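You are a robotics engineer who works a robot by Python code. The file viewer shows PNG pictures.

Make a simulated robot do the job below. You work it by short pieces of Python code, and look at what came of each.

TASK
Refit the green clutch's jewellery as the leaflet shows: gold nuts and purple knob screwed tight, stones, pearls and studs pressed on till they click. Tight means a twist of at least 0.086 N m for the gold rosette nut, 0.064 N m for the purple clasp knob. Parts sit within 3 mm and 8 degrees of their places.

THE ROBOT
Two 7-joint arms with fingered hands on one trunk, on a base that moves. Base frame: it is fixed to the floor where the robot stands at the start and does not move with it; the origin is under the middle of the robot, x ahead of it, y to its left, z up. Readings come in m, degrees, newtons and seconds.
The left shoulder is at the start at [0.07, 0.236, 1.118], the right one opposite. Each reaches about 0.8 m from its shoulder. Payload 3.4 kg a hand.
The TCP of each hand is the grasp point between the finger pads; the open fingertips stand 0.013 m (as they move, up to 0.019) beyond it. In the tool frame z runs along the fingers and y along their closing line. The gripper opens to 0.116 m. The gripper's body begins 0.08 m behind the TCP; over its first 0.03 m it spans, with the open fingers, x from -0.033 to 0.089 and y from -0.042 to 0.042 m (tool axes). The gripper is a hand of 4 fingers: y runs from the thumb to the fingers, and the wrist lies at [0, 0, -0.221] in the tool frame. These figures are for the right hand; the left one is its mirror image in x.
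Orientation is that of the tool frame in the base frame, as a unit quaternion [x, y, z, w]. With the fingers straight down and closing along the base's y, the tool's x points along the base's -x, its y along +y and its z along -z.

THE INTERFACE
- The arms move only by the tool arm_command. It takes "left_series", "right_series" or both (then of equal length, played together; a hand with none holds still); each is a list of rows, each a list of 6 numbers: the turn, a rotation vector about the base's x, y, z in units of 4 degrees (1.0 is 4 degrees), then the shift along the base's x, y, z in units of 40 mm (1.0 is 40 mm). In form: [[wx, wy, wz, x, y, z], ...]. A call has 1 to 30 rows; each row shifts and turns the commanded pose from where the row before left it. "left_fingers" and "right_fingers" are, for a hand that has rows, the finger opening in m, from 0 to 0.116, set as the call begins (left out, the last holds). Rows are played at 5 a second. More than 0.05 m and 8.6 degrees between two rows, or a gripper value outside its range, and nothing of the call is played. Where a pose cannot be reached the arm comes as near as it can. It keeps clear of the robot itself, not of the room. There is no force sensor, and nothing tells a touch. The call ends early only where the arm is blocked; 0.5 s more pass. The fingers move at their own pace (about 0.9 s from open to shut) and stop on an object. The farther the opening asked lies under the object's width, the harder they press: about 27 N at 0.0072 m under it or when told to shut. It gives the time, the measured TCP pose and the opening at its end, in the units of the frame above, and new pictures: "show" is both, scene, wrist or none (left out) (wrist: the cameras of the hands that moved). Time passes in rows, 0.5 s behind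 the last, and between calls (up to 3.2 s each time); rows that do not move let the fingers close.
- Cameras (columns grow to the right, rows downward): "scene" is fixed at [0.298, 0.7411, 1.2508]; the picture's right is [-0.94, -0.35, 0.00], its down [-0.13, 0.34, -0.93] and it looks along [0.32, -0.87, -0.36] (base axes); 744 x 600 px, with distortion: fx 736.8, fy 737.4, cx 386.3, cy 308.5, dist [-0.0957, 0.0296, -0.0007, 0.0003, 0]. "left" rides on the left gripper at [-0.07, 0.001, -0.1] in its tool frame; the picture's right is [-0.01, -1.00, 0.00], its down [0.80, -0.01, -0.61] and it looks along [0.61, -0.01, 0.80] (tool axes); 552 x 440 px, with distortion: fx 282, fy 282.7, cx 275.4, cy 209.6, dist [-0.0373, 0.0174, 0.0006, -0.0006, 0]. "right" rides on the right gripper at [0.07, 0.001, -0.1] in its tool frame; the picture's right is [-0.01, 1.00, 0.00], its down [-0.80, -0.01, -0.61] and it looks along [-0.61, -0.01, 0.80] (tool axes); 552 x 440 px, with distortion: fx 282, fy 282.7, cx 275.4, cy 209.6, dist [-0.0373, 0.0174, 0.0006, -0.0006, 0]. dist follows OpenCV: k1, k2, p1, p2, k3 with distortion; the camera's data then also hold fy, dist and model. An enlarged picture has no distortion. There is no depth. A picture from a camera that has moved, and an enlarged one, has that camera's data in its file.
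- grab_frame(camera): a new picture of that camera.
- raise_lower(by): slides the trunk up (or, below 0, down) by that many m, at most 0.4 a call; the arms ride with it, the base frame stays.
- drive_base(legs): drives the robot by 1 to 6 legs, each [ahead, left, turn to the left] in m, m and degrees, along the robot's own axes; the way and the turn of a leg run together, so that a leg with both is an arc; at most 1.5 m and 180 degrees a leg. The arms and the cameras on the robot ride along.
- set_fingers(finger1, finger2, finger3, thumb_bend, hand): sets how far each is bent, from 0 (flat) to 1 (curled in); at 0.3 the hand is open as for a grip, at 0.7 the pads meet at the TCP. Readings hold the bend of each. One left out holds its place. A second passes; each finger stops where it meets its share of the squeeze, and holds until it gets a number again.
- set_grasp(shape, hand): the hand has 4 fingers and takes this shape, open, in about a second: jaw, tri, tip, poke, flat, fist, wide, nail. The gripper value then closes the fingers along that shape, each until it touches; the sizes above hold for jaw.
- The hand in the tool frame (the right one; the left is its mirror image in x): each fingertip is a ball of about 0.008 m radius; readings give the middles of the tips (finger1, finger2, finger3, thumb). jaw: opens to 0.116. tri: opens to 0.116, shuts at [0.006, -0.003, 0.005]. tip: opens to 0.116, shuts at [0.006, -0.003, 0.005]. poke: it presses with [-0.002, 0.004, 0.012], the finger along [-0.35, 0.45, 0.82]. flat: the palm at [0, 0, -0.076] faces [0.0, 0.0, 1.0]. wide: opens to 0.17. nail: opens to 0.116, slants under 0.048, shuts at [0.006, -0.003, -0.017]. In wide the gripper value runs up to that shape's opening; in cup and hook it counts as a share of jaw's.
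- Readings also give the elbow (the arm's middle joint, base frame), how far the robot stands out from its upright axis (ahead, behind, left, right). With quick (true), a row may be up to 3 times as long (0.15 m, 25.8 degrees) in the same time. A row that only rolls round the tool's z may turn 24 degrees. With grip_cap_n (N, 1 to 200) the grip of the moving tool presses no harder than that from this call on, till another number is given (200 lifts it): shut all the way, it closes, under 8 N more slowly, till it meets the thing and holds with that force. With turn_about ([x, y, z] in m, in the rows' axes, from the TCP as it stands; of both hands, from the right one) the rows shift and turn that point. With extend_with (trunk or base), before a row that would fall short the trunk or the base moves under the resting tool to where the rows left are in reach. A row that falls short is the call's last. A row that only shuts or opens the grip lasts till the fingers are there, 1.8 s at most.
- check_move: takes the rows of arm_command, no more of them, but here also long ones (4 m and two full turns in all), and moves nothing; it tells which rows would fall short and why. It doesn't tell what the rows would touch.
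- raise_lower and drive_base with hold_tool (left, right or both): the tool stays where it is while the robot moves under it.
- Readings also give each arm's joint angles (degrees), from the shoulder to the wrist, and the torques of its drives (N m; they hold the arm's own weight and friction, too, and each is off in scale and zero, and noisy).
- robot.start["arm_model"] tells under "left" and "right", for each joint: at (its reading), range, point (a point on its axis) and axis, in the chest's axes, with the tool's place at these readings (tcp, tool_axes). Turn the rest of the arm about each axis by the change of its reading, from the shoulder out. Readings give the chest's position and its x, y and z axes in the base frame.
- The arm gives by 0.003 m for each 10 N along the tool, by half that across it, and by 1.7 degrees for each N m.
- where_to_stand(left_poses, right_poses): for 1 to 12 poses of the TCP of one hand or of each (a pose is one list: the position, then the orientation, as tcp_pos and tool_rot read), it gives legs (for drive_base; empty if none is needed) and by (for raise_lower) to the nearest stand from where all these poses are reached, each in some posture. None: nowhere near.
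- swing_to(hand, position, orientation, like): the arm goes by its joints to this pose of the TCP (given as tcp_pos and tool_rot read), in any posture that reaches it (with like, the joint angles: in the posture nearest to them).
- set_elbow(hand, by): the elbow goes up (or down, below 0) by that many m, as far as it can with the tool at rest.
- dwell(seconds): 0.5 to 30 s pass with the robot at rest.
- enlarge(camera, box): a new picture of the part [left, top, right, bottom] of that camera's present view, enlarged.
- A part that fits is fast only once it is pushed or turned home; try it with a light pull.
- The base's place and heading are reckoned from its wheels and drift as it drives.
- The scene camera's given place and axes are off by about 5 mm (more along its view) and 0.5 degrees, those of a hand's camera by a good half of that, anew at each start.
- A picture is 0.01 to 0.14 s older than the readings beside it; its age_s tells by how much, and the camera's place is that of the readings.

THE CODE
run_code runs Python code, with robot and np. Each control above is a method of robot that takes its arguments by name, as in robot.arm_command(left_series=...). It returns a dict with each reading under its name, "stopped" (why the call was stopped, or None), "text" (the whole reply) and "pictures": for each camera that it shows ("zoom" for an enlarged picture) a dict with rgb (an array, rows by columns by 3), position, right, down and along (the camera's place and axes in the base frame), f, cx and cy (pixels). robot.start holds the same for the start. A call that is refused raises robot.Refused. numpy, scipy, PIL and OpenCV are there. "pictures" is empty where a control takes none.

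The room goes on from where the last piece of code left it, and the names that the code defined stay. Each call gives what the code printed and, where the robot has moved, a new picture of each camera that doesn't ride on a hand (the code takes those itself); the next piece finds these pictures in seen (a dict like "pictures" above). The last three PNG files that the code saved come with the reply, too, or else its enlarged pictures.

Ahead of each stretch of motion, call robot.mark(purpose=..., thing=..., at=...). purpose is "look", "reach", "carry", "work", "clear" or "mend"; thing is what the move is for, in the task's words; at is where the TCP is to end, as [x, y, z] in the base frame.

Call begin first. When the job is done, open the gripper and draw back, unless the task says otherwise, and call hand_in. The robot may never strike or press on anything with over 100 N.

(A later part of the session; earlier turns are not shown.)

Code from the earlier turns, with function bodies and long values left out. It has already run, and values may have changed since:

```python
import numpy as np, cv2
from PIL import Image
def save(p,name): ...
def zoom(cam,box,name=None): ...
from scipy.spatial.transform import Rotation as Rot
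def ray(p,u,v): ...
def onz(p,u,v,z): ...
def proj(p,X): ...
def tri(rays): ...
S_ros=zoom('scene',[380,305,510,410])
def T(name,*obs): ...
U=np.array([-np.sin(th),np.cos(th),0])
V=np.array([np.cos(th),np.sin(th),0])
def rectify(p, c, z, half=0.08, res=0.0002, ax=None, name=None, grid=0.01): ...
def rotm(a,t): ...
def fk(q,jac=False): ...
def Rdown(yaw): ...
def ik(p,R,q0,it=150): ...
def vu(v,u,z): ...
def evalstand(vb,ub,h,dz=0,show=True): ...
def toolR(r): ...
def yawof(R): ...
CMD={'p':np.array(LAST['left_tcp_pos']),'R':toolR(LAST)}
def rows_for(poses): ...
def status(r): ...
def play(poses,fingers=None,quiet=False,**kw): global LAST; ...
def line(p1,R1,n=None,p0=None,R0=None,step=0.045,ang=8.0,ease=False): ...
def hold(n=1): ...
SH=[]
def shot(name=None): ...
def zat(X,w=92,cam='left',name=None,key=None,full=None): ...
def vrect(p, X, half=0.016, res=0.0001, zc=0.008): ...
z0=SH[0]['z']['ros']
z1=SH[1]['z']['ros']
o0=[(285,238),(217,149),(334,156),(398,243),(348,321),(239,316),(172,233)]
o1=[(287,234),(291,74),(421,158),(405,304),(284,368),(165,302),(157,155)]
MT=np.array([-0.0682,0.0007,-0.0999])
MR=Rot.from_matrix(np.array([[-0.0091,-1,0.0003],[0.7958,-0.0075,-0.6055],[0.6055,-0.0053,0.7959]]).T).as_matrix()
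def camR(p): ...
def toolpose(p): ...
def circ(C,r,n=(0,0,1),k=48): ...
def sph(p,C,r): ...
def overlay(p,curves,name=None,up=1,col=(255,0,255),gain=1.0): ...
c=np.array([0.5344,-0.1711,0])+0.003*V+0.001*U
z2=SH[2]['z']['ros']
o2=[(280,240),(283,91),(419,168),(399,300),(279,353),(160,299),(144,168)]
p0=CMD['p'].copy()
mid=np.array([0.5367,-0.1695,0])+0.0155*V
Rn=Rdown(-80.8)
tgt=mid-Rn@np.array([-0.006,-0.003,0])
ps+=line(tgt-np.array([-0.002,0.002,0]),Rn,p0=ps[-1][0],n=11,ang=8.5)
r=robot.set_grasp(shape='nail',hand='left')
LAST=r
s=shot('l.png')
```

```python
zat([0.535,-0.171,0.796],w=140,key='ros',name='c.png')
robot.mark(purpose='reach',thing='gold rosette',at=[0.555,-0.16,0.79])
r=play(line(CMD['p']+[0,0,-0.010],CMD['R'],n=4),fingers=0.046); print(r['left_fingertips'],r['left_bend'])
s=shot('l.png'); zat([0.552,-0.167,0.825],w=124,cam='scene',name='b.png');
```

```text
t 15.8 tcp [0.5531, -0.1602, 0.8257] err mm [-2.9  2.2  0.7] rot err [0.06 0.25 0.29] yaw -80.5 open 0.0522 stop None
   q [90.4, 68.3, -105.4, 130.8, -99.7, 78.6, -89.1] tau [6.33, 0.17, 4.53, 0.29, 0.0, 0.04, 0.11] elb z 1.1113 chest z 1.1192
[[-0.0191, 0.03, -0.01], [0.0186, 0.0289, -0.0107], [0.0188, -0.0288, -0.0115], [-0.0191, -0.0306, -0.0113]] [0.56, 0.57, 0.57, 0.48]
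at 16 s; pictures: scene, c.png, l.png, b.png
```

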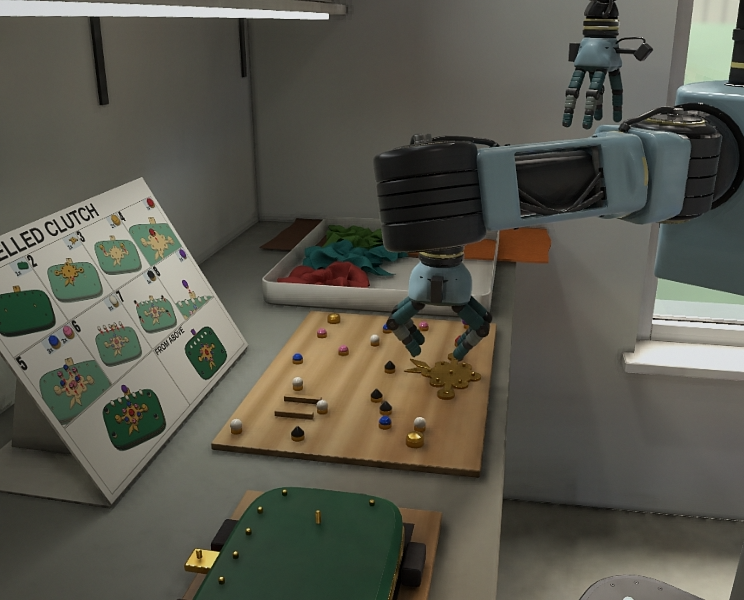

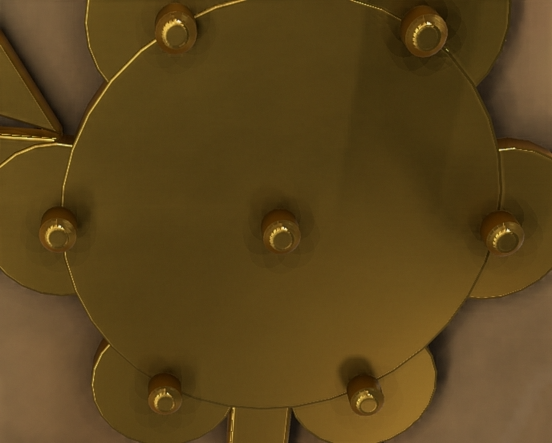

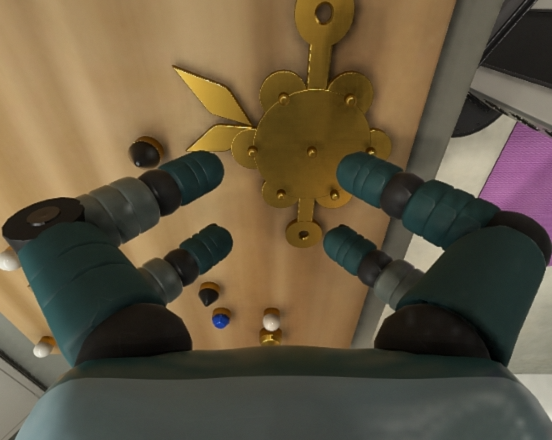

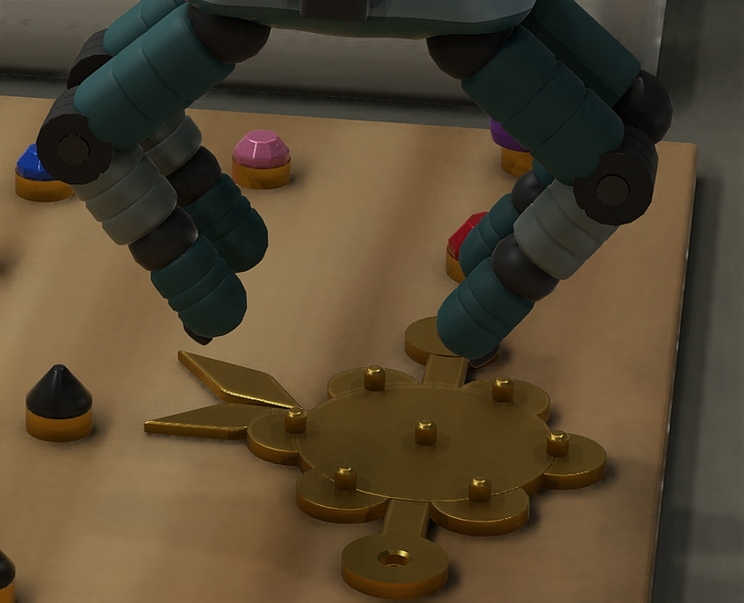

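```python
zs=zat([0.552,-0.167,0.825],w=124,cam='scene')
tp,Rt=toolpose(SH[-1]['full'])
cur=[sph(zs,tp+Rt@np.array(f),0.008) for f in LAST['left_fingertips']]
im=overlay(zs,cur,None,up=3,gain=2.0); Image.fromarray(im[500:1250,250:1800]).save('a.png')
ims=[]
for f in LAST['left_fingertips']:
    C=tp+Rt@np.array(f); z=zat(C); ims.append(overlay(z,[sph(z,C,0.008),C],gain=1.5))
Image.fromarray(np.vstack([np.hstack(ims[:2]),np.hstack(ims[2:])])).save('b.png')
print(LAST['text'][:700]); print([ (i,list(s['z'].keys())) for i,s in enumerate(SH)])
```

```text
time: 15.8
left_tcp_pos: [0.5531, -0.1602, 0.8257]
left_tool_rot: [0.646, 0.763, -0.001, -0.002]
left_opening: 0.0522
left_shape: nail
left_bend: [0.56, 0.57, 0.57, 0.48]
left_fingertips: [[-0.0191, 0.03, -0.01], [0.0186, 0.0289, -0.0107], [0.0188, -0.0288, -0.0115], [-0.0191, -0.0306, -0.0113]]
left_joint angles: [90.4, 68.3, -105.4, 130.8, -99.7, 78.6, -89.1]
left_joint torques: [6.33, 0.17, 4.53, 0.29, 0.0, 0.04, 0.11]
left_elbow: [0.4805, 0.1279, 1.1113]
right_tcp_pos: [0.4138, -0.6149, 1.1064]
right_tool_rot: [0.157, 0.988, 0.001, -0.001]
right_opening: 0.1159
right_shape: jaw
right_bend: [0.3, 0.3, 0.3, 0.3]
right_fingertips: [[0.0192, 0.0664, 0.0045], [-0.0194, 0.066, 0.0047], [-0.018
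[(0, ['ros', 'red', 'mid']), (1, ['ros', 'hl', 'hr']), (2, ['ros']), (3, []), (4, []), (5, []), (6, ['ros']), (7, [])]
at 16 s; pictures: a.png, b.png
```

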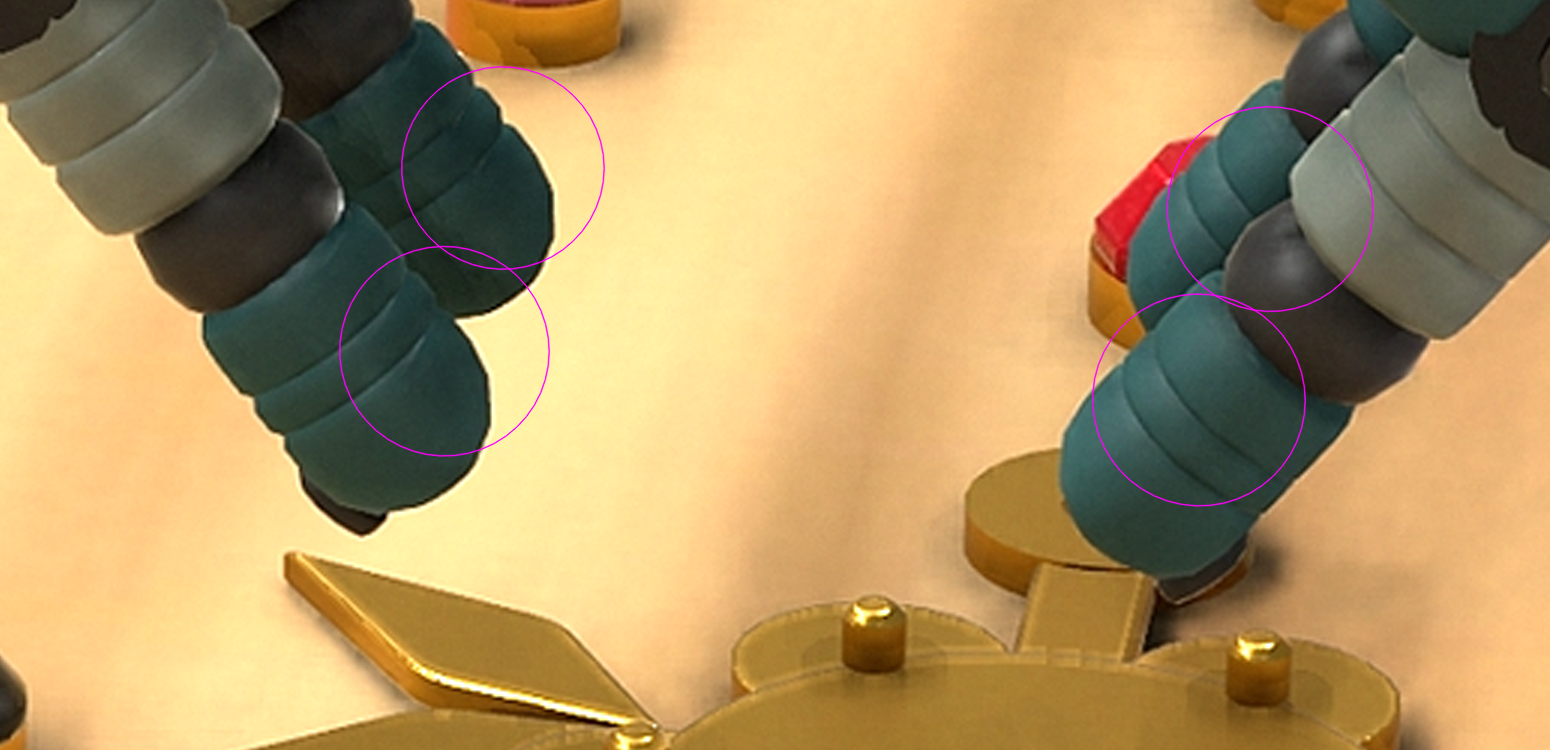

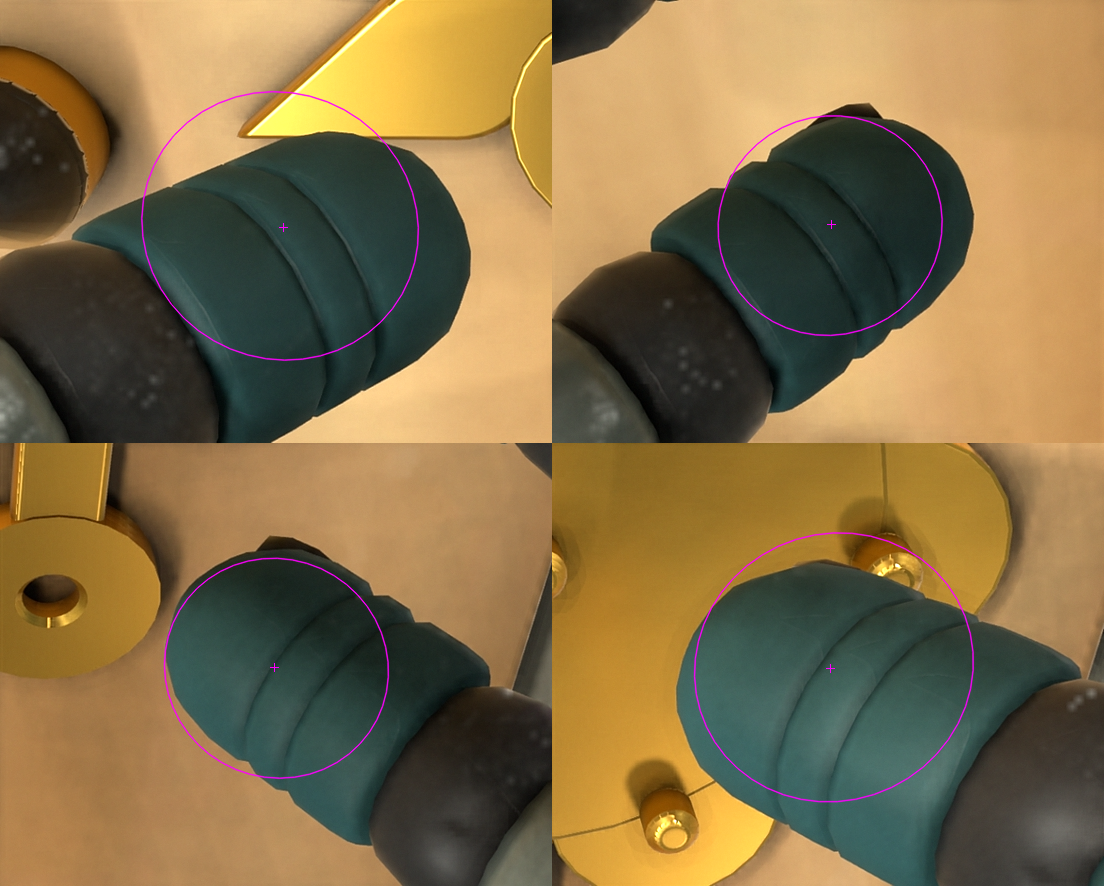

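```python
from scipy.optimize import least_squares
def crop(p,uv,h=22,up=6,gain=1.6):
    im=np.clip(np.asarray(p['rgb']).astype(float)*gain,0,255).astype('uint8')
    M=np.array([[up,0,(h-uv[0])*up],[0,up,(h-uv[1])*up]],float)
    o=cv2.warpAffine(im,M,(2*h*up,2*h*up),flags=cv2.INTER_CUBIC)
    cv2.drawMarker(o,(h*up,h*up),(255,0,255),cv2.MARKER_CROSS,14,1); return o
def sheet(ims,nc,name):
    ims=list(ims)
    while len(ims)%nc: ims.append(np.zeros_like(ims[0]))
    Image.fromarray(np.vstack([np.hstack(ims[i:i+nc]) for i in range(0,len(ims),nc)])).save(name)
z6=SH[6]['z']['ros']
o6=[(282,237),(57,235),(175,33),(427,37),(506,241),(368,403),(165,402)]
sheet([crop(z,uv,h=16,up=6) for z,o in ((z0,o0),(z1,o1),(z2,o2),(z6,o6)) for uv in o],7,'a.png')
zs2=zat([0.5361,-0.168,0.795],w=124,cam='scene')
A=rectify(S_ros,(0.5361,-0.168),0.790,grid=None); B=rectify(zs2,(0.5361,-0.168),0.790,grid=None)
for nm,(r0,r1,c0,c1) in {'earL':(320,460,10,170),'earR':(330,470,620,780),'ctr':(350,430,370,490),'bot':(510,620,300,480)}.items():
    a=cv2.cvtColor(A[r0:r1,c0:c1],cv2.COLOR_RGB2GRAY).astype('float32'); b=cv2.cvtColor(B[r0:r1,c0:c1],cv2.COLOR_RGB2GRAY).astype('float32')
    w=np.eye(2,3,dtype='float32'); cc,w=cv2.findTransformECC(a,b,w,cv2.MOTION_TRANSLATION); print(nm,round(cc,3),'right mm',w[0,2]*0.2,'down mm',w[1,2]*0.2)
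```

```text
earL 0.92 right mm 1.2165678 down mm -0.25337023
earR 0.527 right mm 1.1034552 down mm -0.2418644
ctr 0.959 right mm 1.0932592 down mm -0.20607913
bot 0.965 right mm 1.152923 down mm -0.2283638
at 16 s; pictures: a.png
```

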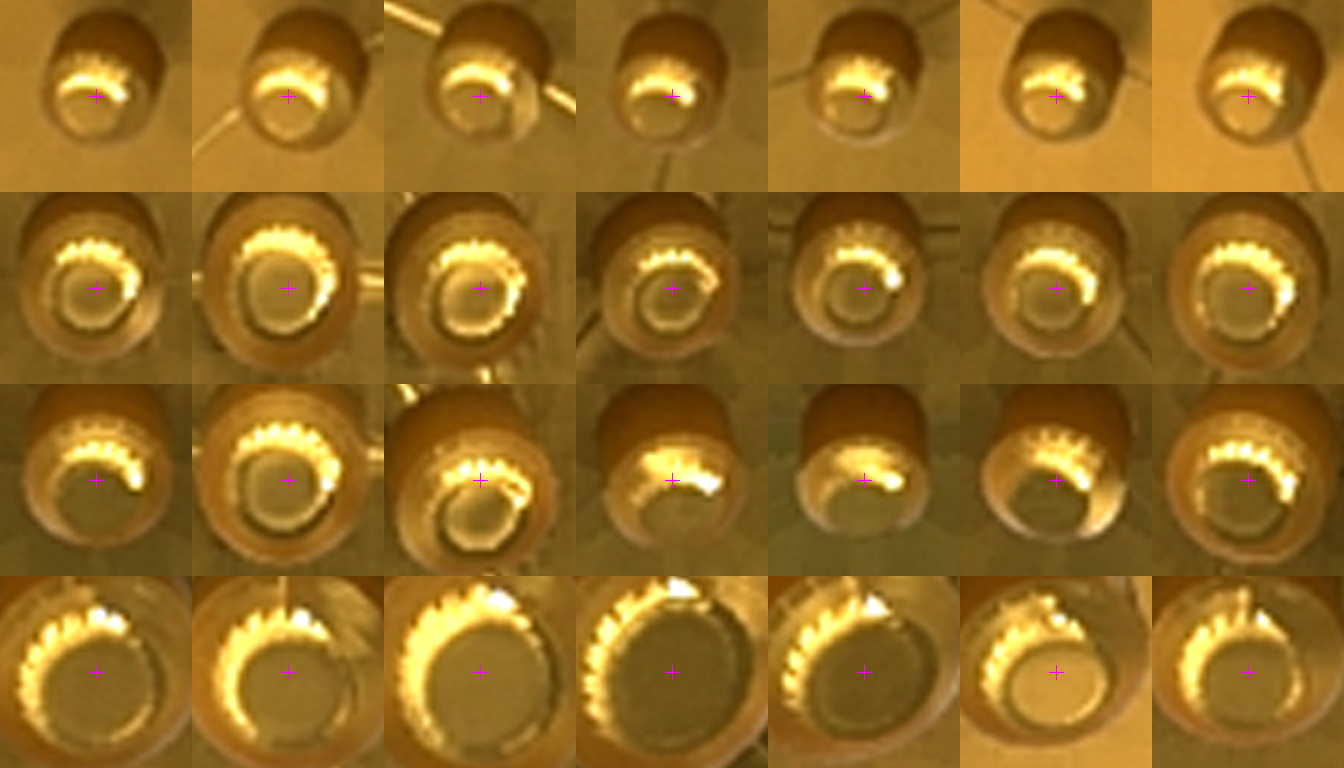

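```python
o0c=np.array(o0)+[(-0.3,2.0),(-0.5,2.2),(-0.3,1.2),(-0.8,2.2),(-1,2),(-0.8,2.2),(-0.5,2.2)]
o1c=np.array(o1)+[(-0.8,1.5),(-1.5,0.5),(-1.2,1.8),(-0.3,1.7),(-1,0.8),(-0.8,1.3),(-1.3,1.7)]
o2c=np.array(o2)+[(0.5,2.5),(-1.3,1.5),(0.2,5.5),(1,5.7),(0.2,4.2),(-1,3.3),(-0.8,2.7)]
o6c=np.array(o6)+[(0.5,2.3),(0.2,2.7),(1.2,2.2),(0.5,0.5),(0.5,1.3),(0,2.3),(-0.2,1.8)]
CAL=np.zeros(7)  # mount shift (tool frame), rotation (tool frame), focal scale
def fix(p,cal=None,e=None):
    cal=CAL if cal is None else cal
    tp,Rt=toolpose(p)
    if e is not None: tp=tp+e[:3]; Rt=Rot.from_rotvec(e[3:]).as_matrix()@Rt
    Rc=Rt@Rot.from_rotvec(cal[3:6]).as_matrix()@MR
    q=dict(p); q['position']=tp+Rt@(MT+cal[:3]); q['right'],q['down'],q['along']=Rc.T; q['f']=p['f']*(1+cal[6])
    if 'fy' in p: q['fy']=p['fy']*(1+cal[6])
    return q
def rospins(x,y,z,yaw,r=0.031):
    a=np.radians(yaw+np.array([0,-60,-120,180,120,60]))
    return np.vstack([[x,y,z],np.c_[x+r*np.cos(a),y+r*np.sin(a),np.full(6,z)]])
obs=[(z0,o0c,0),(z1,o1c,0),(z2,o2c,0),(z6,o6c,1)]
def res(x):
    cal=x[:7]; X=rospins(*x[7:12]); out=[cal[:3]/0.003,cal[3:6]/0.006,[cal[6]/0.003]]
    for i,(p,o,mv) in enumerate(obs):
        e=x[12+6*i:18+6*i]; out+=[e[:3]/0.0003,e[3:]/0.001]
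        out.append(((proj(fix(p,cal,e),X+mv*(-0.00115*U+0.00023*V))-o)/0.5).ravel())
    return np.concatenate(out)
x0=np.r_[np.zeros(7),0.535,-0.171,0.796,9.3,0.031,np.zeros(24)]
sol=least_squares(res,x0,x_scale='jac'); x=sol.x; cov=np.linalg.inv(sol.jac.T@sol.jac); sd=np.sqrt(np.diag(cov))
print('cost',2*sol.cost,len(sol.fun)-len(x)); print('cal mm',x[:3]*1e3,sd[:3]*1e3,'deg',np.degrees(x[3:6]),np.degrees(sd[3:6]),'f',x[6],sd[6]); print('ros',x[7:12],sd[7:12]); print(x[12:].reshape(4,6)*1e3)
CAL=x[:7].copy(); ROS=x[7:12].copy(); ROS[:2]+=(-0.00115*U+0.00023*V)[:2]; print(ROS)
```

```text
cost 32.78079816540494 51
cal mm [-1.9858  1.5202  0.0046] [0.4148 0.3744 2.9997] deg [-0.0626 -0.0954 -0.3178] [0.1033 0.0882 0.1781] f 0.0012020821887110146 0.002526928304914526
ros [ 0.5346 -0.1695  0.7939  9.6699  0.0311] [0.0003 0.0003 0.003  0.1941 0.0001]
[[-0.084  -0.0127 -0.0195 -0.2744  0.615  -0.3721]
 [-0.1643  0.0835  0.2138  0.1688  0.2796  0.2605]
 [ 0.2222 -0.0434  0.1017  0.2864 -0.3378  0.1605]
 [ 0.0261 -0.0273 -0.2959 -0.384  -0.0879  0.12  ]]
[ 0.535  -0.1705  0.7939  9.6699  0.0311]
at 16 s; pictures: none, as the robot has not moved
```

```python
CAL[2]=-0.0015
def meas():
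    return toolpose(SH[-1]['full'])
def errs():
    tp,Rt=meas(); return tp-CMD['p'], Rot.from_matrix(Rt@CMD['R'].T).as_rotvec(degrees=True)
e,w=errs(); print(e,w)
robot.mark(purpose='reach',thing='gold rosette',at=[0.535,-0.1705,0.788])
tg=np.array([0.5350,-0.1705,0.798]); Rn=Rdown(-80.3-0.25)
ps=line(tg-e+[0,0,0.012],Rn,n=3); ps+=line(tg-e,Rn,p0=ps[-1][0],R0=Rn,n=2)
r=play(ps,fingers=0.050); print(r['left_fingertips'])
s=shot('l.png'); print(meas()[0],errs()); zs=zat([0.535,-0.17,0.80],w=124,cam='scene',name='b.png');
```

```text
[-0.0038 -0.0001  0.0018] [0.1312 0.2352 0.1006]
t 17.4 tcp [0.5367, -0.169, 0.7972] err mm [-2.1  1.4  1. ] rot err [0.06 0.25 0.04] yaw -80.5 open 0.05 stop None
   q [86.3, 65.8, -107.6, 131.5, -105.3, 75.5, -84.7] tau [6.15, -0.12, 4.64, 0.66, 0.01, -0.06, 0.17] elb z 1.1022 chest z 1.1192
[[-0.0193, 0.0303, -0.0117], [0.0186, 0.0299, -0.0119], [0.0186, -0.0296, -0.012], [-0.0195, -0.0307, -0.0124]]
[ 0.5361 -0.1705  0.797 ] (array([-0.0027, -0.0001,  0.0008]), array([ 0.0964,  0.2658, -0.0931]))
at 17 s; pictures: scene, l.png, b.png
```

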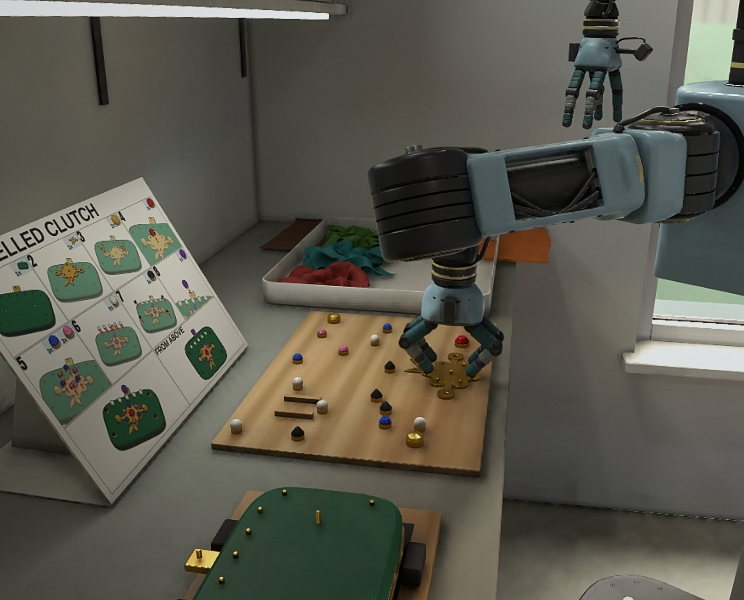

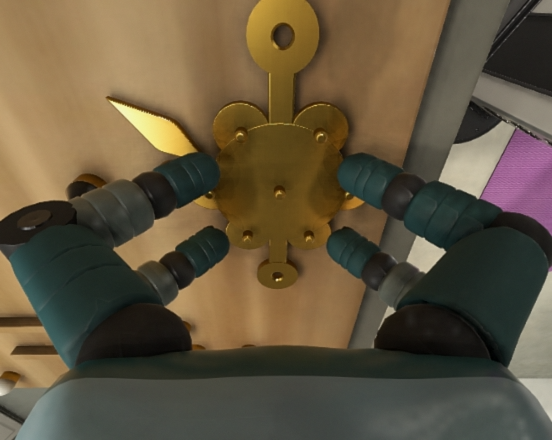

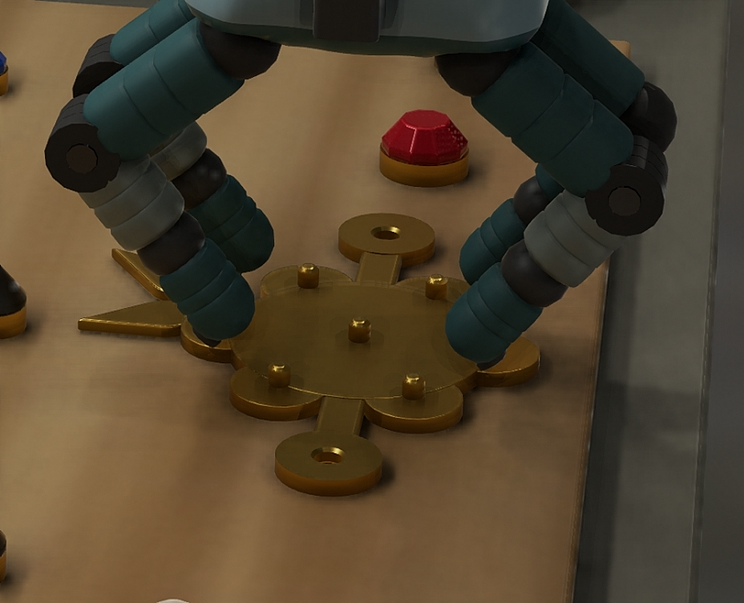

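```python
MT=np.array([-0.070,0.001,-0.100])
print(meas()[0])
d=-0.0018*U-0.0004*V
ps=line(CMD['p']+d+[0,0,-0.003],CMD['R'],n=1); ps+=line(CMD['p']+d+[0,0,-0.011],CMD['R'],p0=ps[-1][0],n=3)
r=play(ps); print(r['left_fingertips'])
s=shot('l.png'); print(meas()[0],errs()); zs=zat([0.535,-0.17,0.80],w=124,cam='scene'); overlay(zs,[],'b.png',up=2,gain=1.8);
```

```text
[ 0.5355 -0.1687  0.7969]
t 18.7 tcp [0.5374, -0.1698, 0.7878] err mm [-1.3  2.4  2.6] rot err [-0.09  0.07  0.04] yaw -80.5 open 0.0495 stop None
   q [85.1, 65.0, -108.2, 130.5, -106.8, 74.3, -84.3] tau [5.4, -0.24, 3.91, 0.21, -0.01, -0.02, 0.05] elb z 1.0977 chest z 1.1207
[[-0.0188, 0.0293, -0.0125], [0.0186, 0.0299, -0.0119], [0.0186, -0.0296, -0.012], [-0.0195, -0.0307, -0.0124]]
[ 0.5353 -0.1691  0.788 ] (array([-0.0034,  0.0031,  0.0028]), array([ 0.0598,  0.0005, -0.0817]))
at 19 s; pictures: scene, l.png, b.png
```

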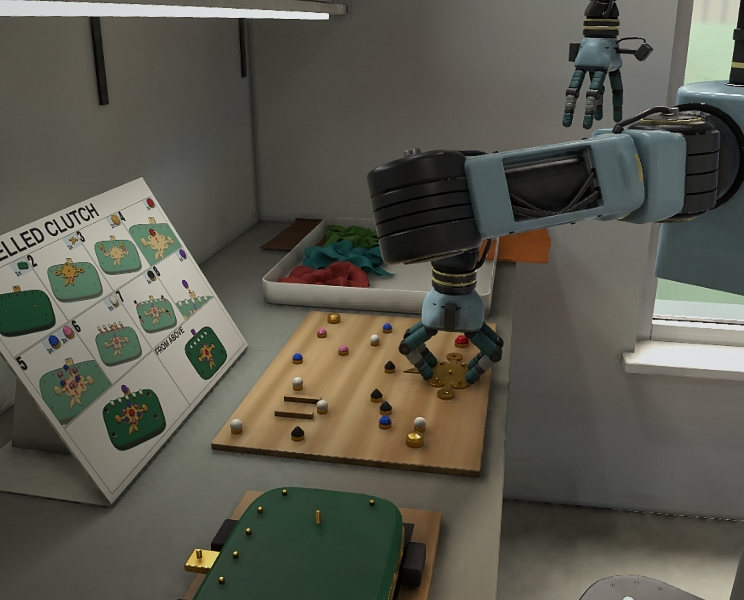

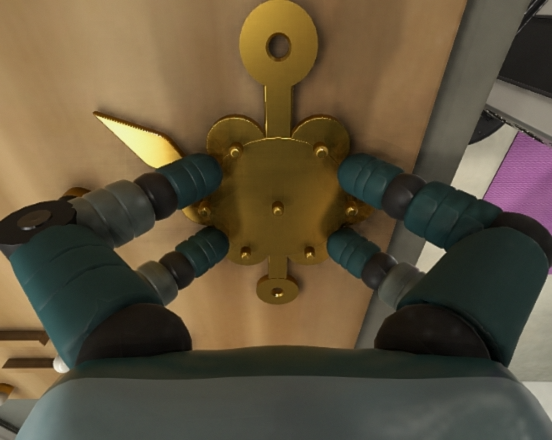

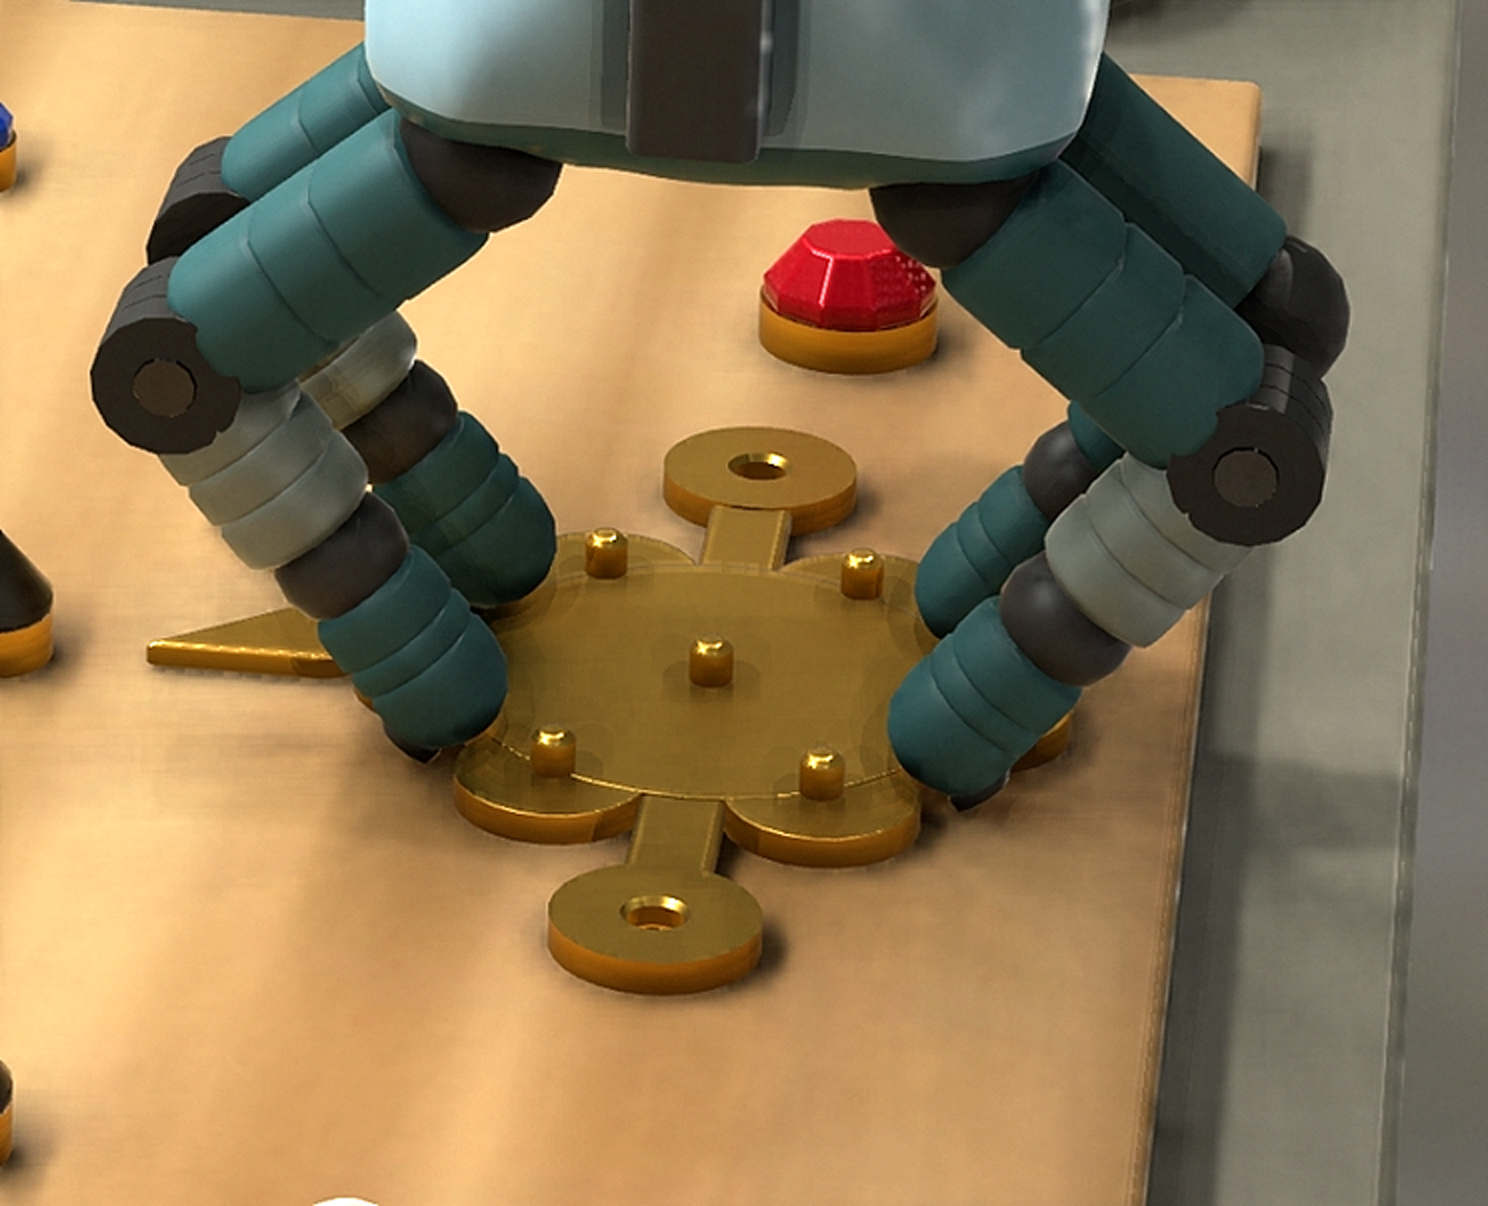

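```python
ps=line(CMD['p']+[0,0,-0.0015],CMD['R'],n=1)*4
r=play(ps,fingers=0.02,grip_cap_n=14); print(r['left_fingertips'])
s=shot('l.png'); print(meas()[0],errs()); zs=zat([0.535,-0.17,0.80],w=124,cam='scene'); overlay(zs,[],'b.png',up=2,gain=1.8);
```

```text
t 19.7 tcp [0.5379, -0.1695, 0.7873] err mm [-0.8  2.7  3.6] rot err [0.   0.   0.04] yaw -80.5 open 0.0452 stop None
   q [85.0, 64.9, -108.3, 130.4, -106.9, 74.2, -84.4] tau [5.69, -0.3, 4.12, 0.25, -0.03, 0.26, 0.02] elb z 1.0977 chest z 1.1206
[[-0.0186, 0.0281, -0.014], [0.0192, 0.0278, -0.0137], [0.0197, -0.0274, -0.0138], [-0.0191, -0.0278, -0.0142]]
[ 0.5358 -0.1695  0.7876] (array([-0.0029,  0.0028,  0.0039]), array([ 0.1396,  0.0708, -0.0863]))
at 20 s; pictures: scene, l.png, b.png
```

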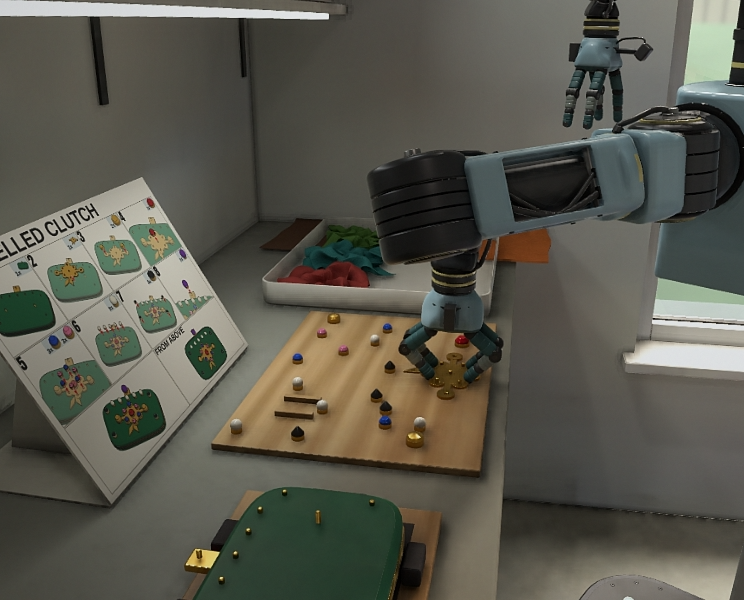

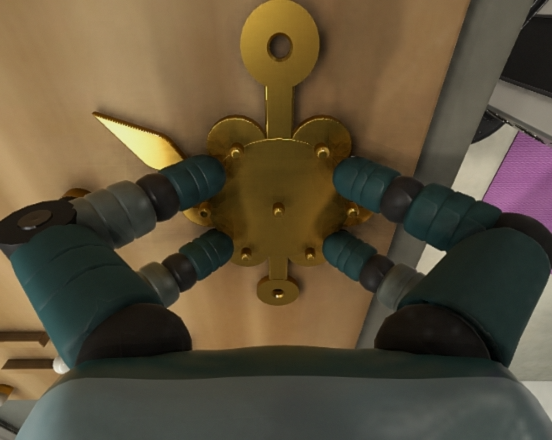

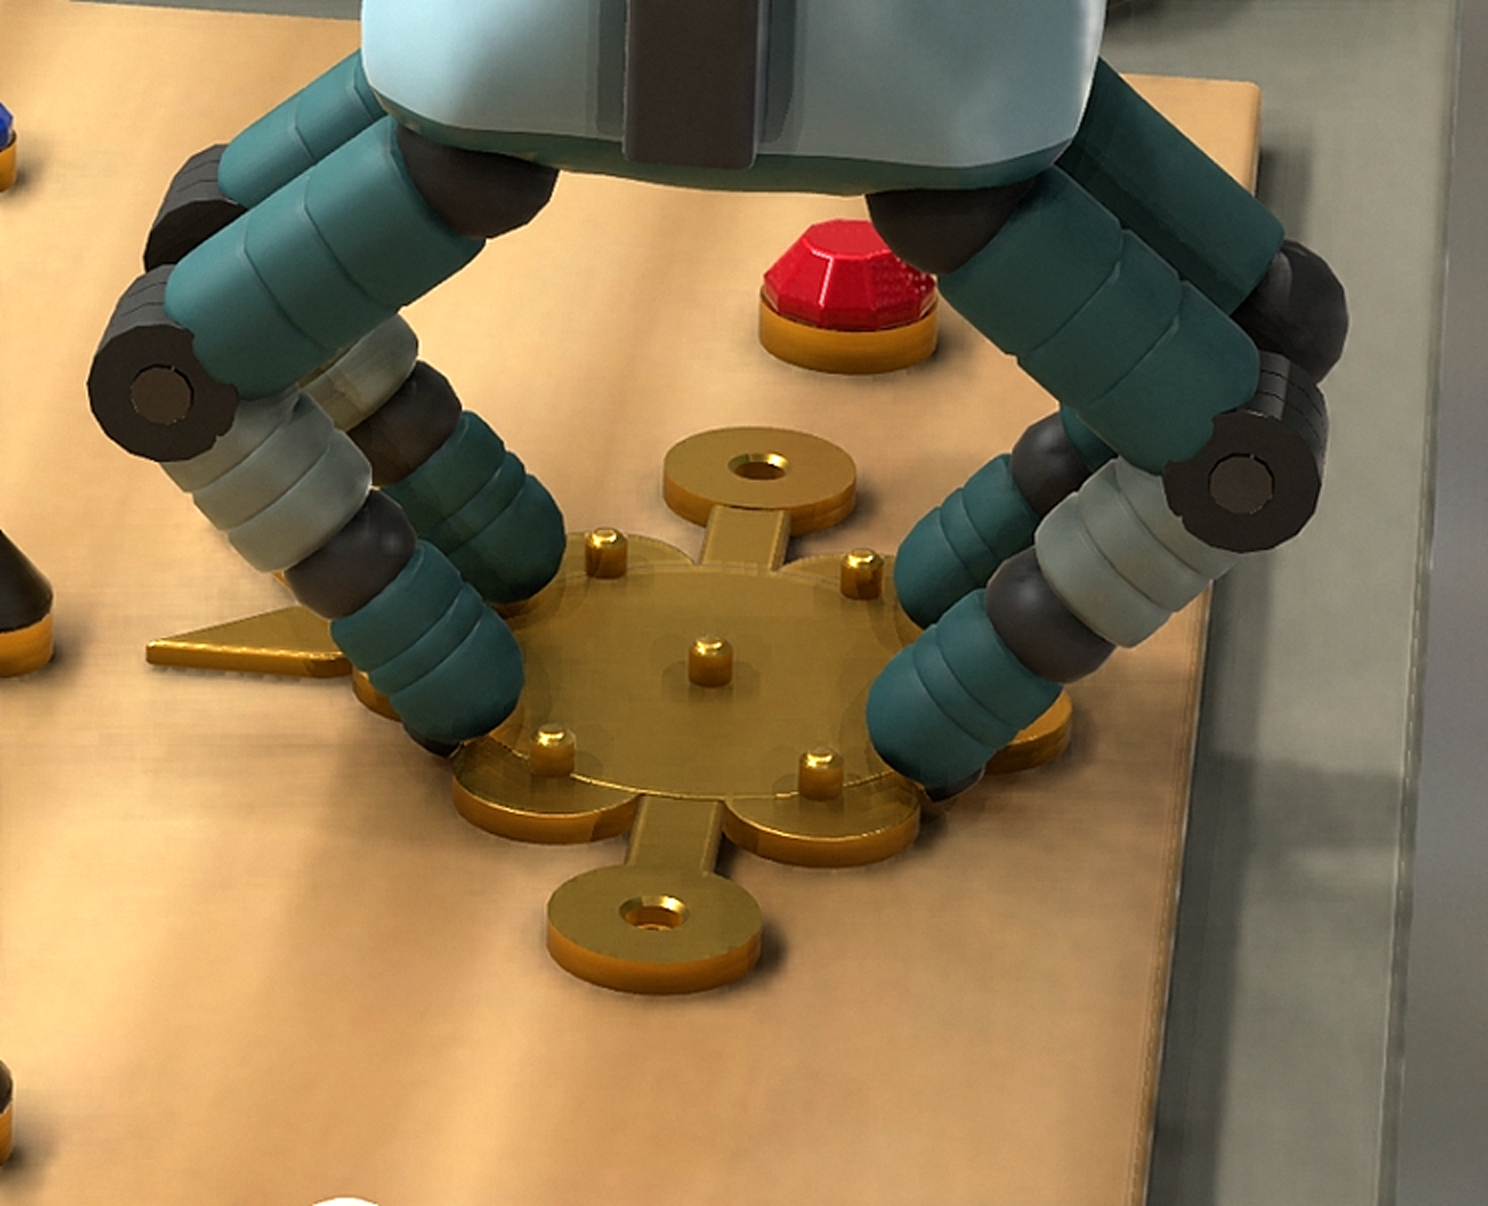

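```python
robot.mark(purpose='carry',thing='gold rosette',at=[0.536,0.301,0.83])
p0=CMD['p'].copy()
ps=[(p0+[0,0,dz],CMD['R']) for dz in (0.003,0.007,0.012,0.018)]
r=play(ps); print(r['left_fingertips'])
s=shot('l.png'); print(meas()[0],errs()); zs=zat([0.535,-0.17,0.80],w=124,cam='scene'); overlay(zs,[],'b.png',up=1,gain=1.8);
```

```text
t 21.0 tcp [0.5374, -0.1695, 0.8028] err mm [-1.3  2.7  1.1] rot err [-0.01  0.16  0.04] yaw -80.5 open 0.0453 stop None
   q [86.5, 65.9, -106.7, 131.7, -104.6, 76.2, -84.7] tau [6.88, -0.48, 5.38, 0.58, 0.16, 0.16, 0.01] elb z 1.1034 chest z 1.1191
[[-0.0186, 0.0281, -0.014], [0.0192, 0.0278, -0.0137], [0.0197, -0.0274, -0.0138], [-0.0191, -0.0278, -0.0142]]
[ 0.5359 -0.1704  0.8026] (array([-0.0028,  0.0018,  0.0009]), array([-0.0026,  0.0999, -0.1057]))
at 21 s; pictures: scene, l.png, b.png
```

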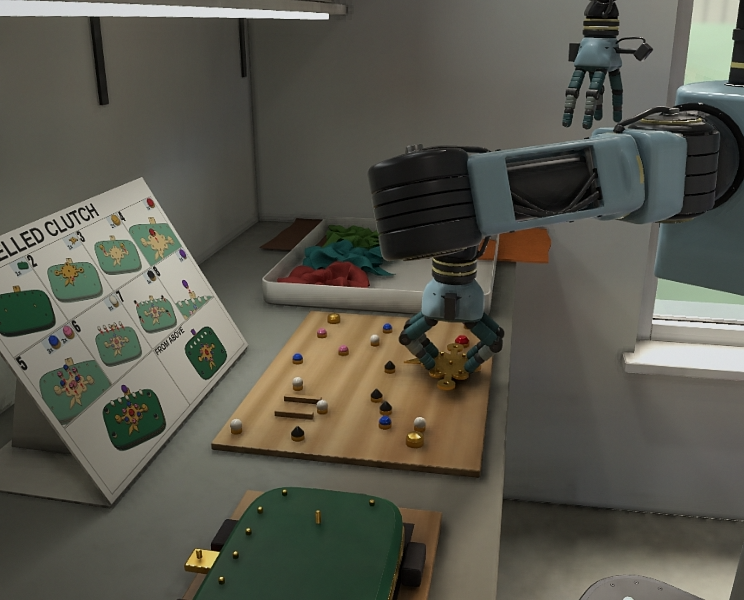

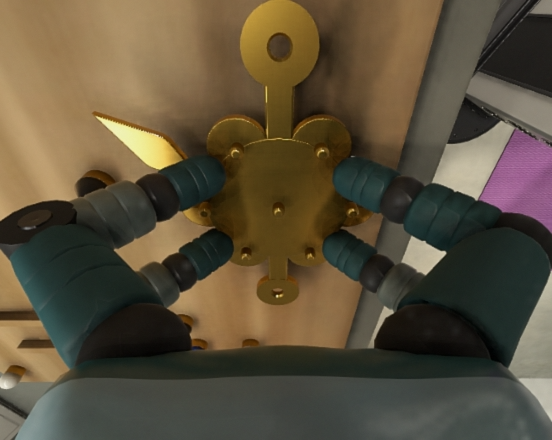

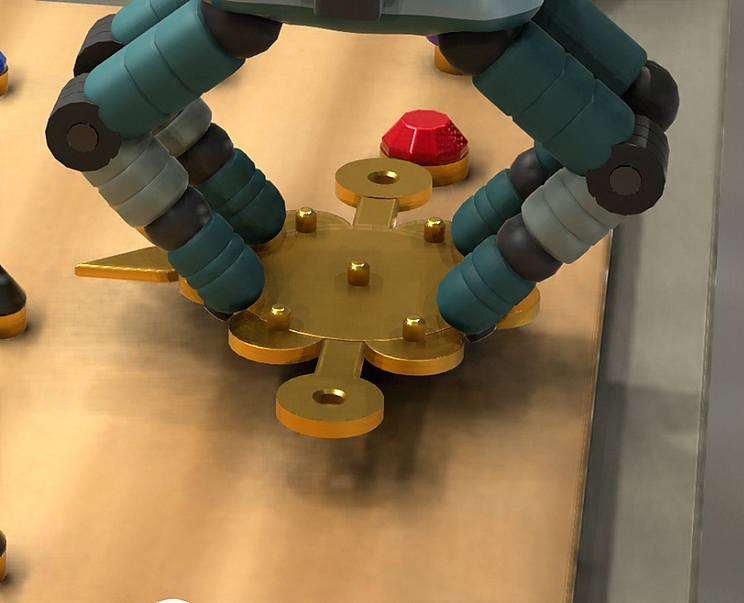

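```python
def trap(n,k):
    w=np.minimum(np.minimum(np.arange(1,n+1),np.arange(n,0,-1))/(k+1),1.0); return np.cumsum(w)/w.sum()
def bez(P,t):
    P=[np.asarray(x,float) for x in P]
    while len(P)>1: P=[(1-t)*a+t*b for a,b in zip(P[:-1],P[1:])]
    return P[0]
def Ry(yaw,tilt=0):
    return Rdown(yaw)@Rot.from_euler('y',tilt,degrees=True).as_matrix()
def curve(ctrl,y0,y1,t0=0,t1=0,step=0.046,ang=8.2,k=2,nmin=3,rot_window=(0,1)):
    ts=np.linspace(0,1,400); C=np.array([bez(ctrl,t) for t in ts]); L=np.r_[0,np.cumsum(np.linalg.norm(np.diff(C,axis=0),axis=1))]
    for n in range(nmin,200):
        s=trap(n,k); out=[]
        for a in s:
            p=np.array([np.interp(a*L[-1],L,C[:,j]) for j in range(3)]); b=np.clip((a-rot_window[0])/(rot_window[1]-rot_window[0]),0,1)
            out.append((p,Ry(y0+(y1-y0)*b,t0+(t1-t0)*b)))
        pp=[np.asarray(ctrl[0],float)]+[o[0] for o in out]; RR=[Ry(y0,t0)]+[o[1] for o in out]
        if max(np.linalg.norm(np.diff(pp,axis=0),axis=1))<=step and max(np.degrees(Rot.from_matrix(a@b.T).magnitude()) for a,b in zip(RR[1:],RR[:-1]))<=ang: return out
y0=yawof(CMD['R']); p0=CMD['p'].copy()
end=np.array([0.536,0.300,0.885])-0.028*V
ps=curve([p0,p0+[0.0,0.0,0.11],[0.62,0.05,0.88],[0.53,0.22,0.90],end],y0,100.3,k=3,rot_window=(0.06,1))
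print(len(ps)); print(robot.check_move(left_series=rows_for(ps))['text'][:600])
print(np.array([p for p,_ in ps]))
```

```text
27
every row is in reach
left fingertips at the last pose, as now bent (base frame): [[0.476, 0.311, 0.9], [0.483, 0.273, 0.9], [0.538, 0.283, 0.9], [0.531, 0.321, 0.9]]
[[ 0.5388 -0.172   0.8071]
 [ 0.5394 -0.1703  0.8176]
 [ 0.5414 -0.164   0.8322]
 [ 0.5454 -0.15    0.8478]
 [ 0.5498 -0.1323  0.859 ]
 [ 0.5539 -0.1129  0.8671]
 [ 0.5574 -0.0926  0.873 ]
 [ 0.5604 -0.0718  0.8774]
 [ 0.5627 -0.0507  0.8808]
 [ 0.5643 -0.0295  0.8834]
 [ 0.5653 -0.0082  0.8854]
 [ 0.5656  0.0132  0.8869]
 [ 0.5653  0.0346  0.8882]
 [ 0.5642  0.056   0.8891]
 [ 0.5625  0.0774  0.8898]
 [ 0.5601  0.0987  0.8904]
 [ 0.5571  0.1199  0.8908]
 [ 0.5533  0.141   0.8911]
 [ 0.549   0.162   0.8912]
 [ 0.5439  0.1829  0.8912]
 [ 0.5383  0.2036  0.8911]
 [ 0.5321  0.2241  0.8907]
 [ 0.5254  0.2445  0.89  ]
 [ 0.5185  0.2647  0.8888]
 [ 0.5132  0.2799  0.8874]
 [ 0.51    0.29    0.8859]
 [ 0.5084  0.295   0.885 ]]
at 21 s; pictures: scene
```

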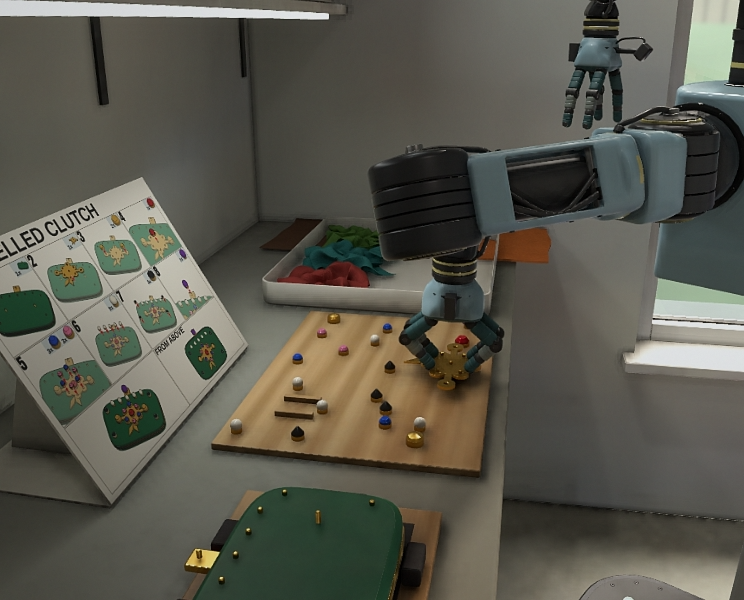

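```python
r=play(ps); print(r['left_fingertips'])
s=shot('l.png'); print(meas()[0],errs())
```

```text
t 27.4 tcp [0.5075, 0.2985, 0.8841] err mm [-0.9  3.5 -0.9] rot err [-0.1   0.23  0.09] yaw 100.4 open 0.0197 stop None
   q [100.4, 128.6, -95.4, 97.5, -96.1, 93.8, -2.5] tau [-1.7, -2.26, 6.03, 0.81, 0.06, 0.07, 0.06] elb z 1.0895 chest z 1.1214
[[-0.0191, 0.0185, -0.0172], [0.0188, 0.0181, -0.0176], [0.0186, -0.0177, -0.0171], [-0.0193, -0.0176, -0.017]]
[0.5051 0.2978 0.885 ] (array([-0.0033,  0.0028,  0.    ]), array([-0.0539,  0.1887,  0.1483]))
at 27 s; pictures: scene, l.png
```

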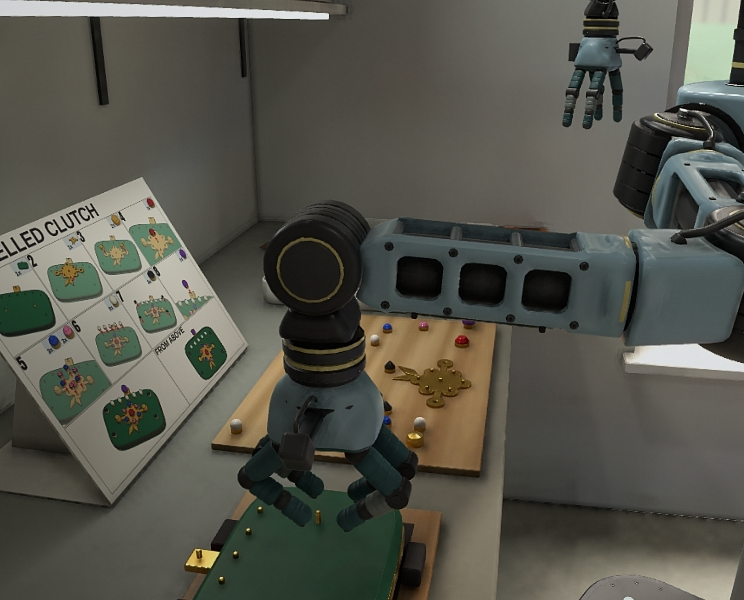

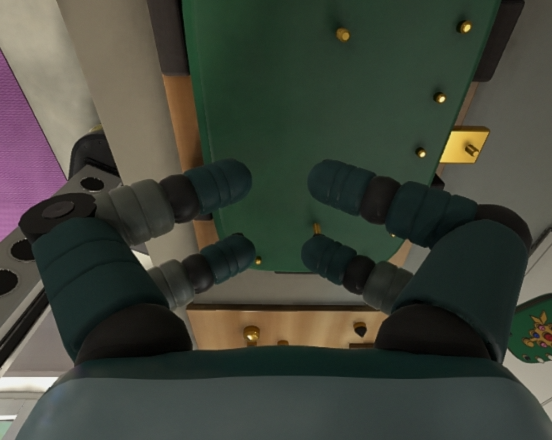

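```python
zb=zoom('scene',[200,300,510,490],'a.png')
zr=zoom('scene',[375,330,499,430],'b.png')
pf=SH[-1]['full']
ims=[]
CL1={}
for k,(u,v) in {'sL':(343,35),'sR':(317,228),'p1':(466,26),'p2':(440,97),'p3':(421,152),'clasp':(473,150),'nR':(259,260)}.items():
    l=np.clip(u-46,0,552-92);t=np.clip(v-37,0,440-74); z=zoom('left',[l,t,l+92,t+74]); SH[-1]['z'][k]=z
    o,d=ray(pf,u,v); uv=proj(z,o+d*0.2); CL1[k]=uv; ims.append(crop(z,uv,h=75,up=2,gain=1.3))
sheet(ims,4,'c.png'); print(CL1); print(len(SH))
```

```text
{'sL': array([274.427 , 210.7267]), 'sR': array([275.0934, 221.1549]), 'p1': array([277.9531, 154.7107]), 'p2': array([275.03  , 222.6604]), 'p3': array([273.9419, 222.9665]), 'clasp': array([275.1736, 222.6727]), 'nR': array([276.4945, 220.628 ])}
13
at 27 s; pictures: a.png, b.png, c.png
```

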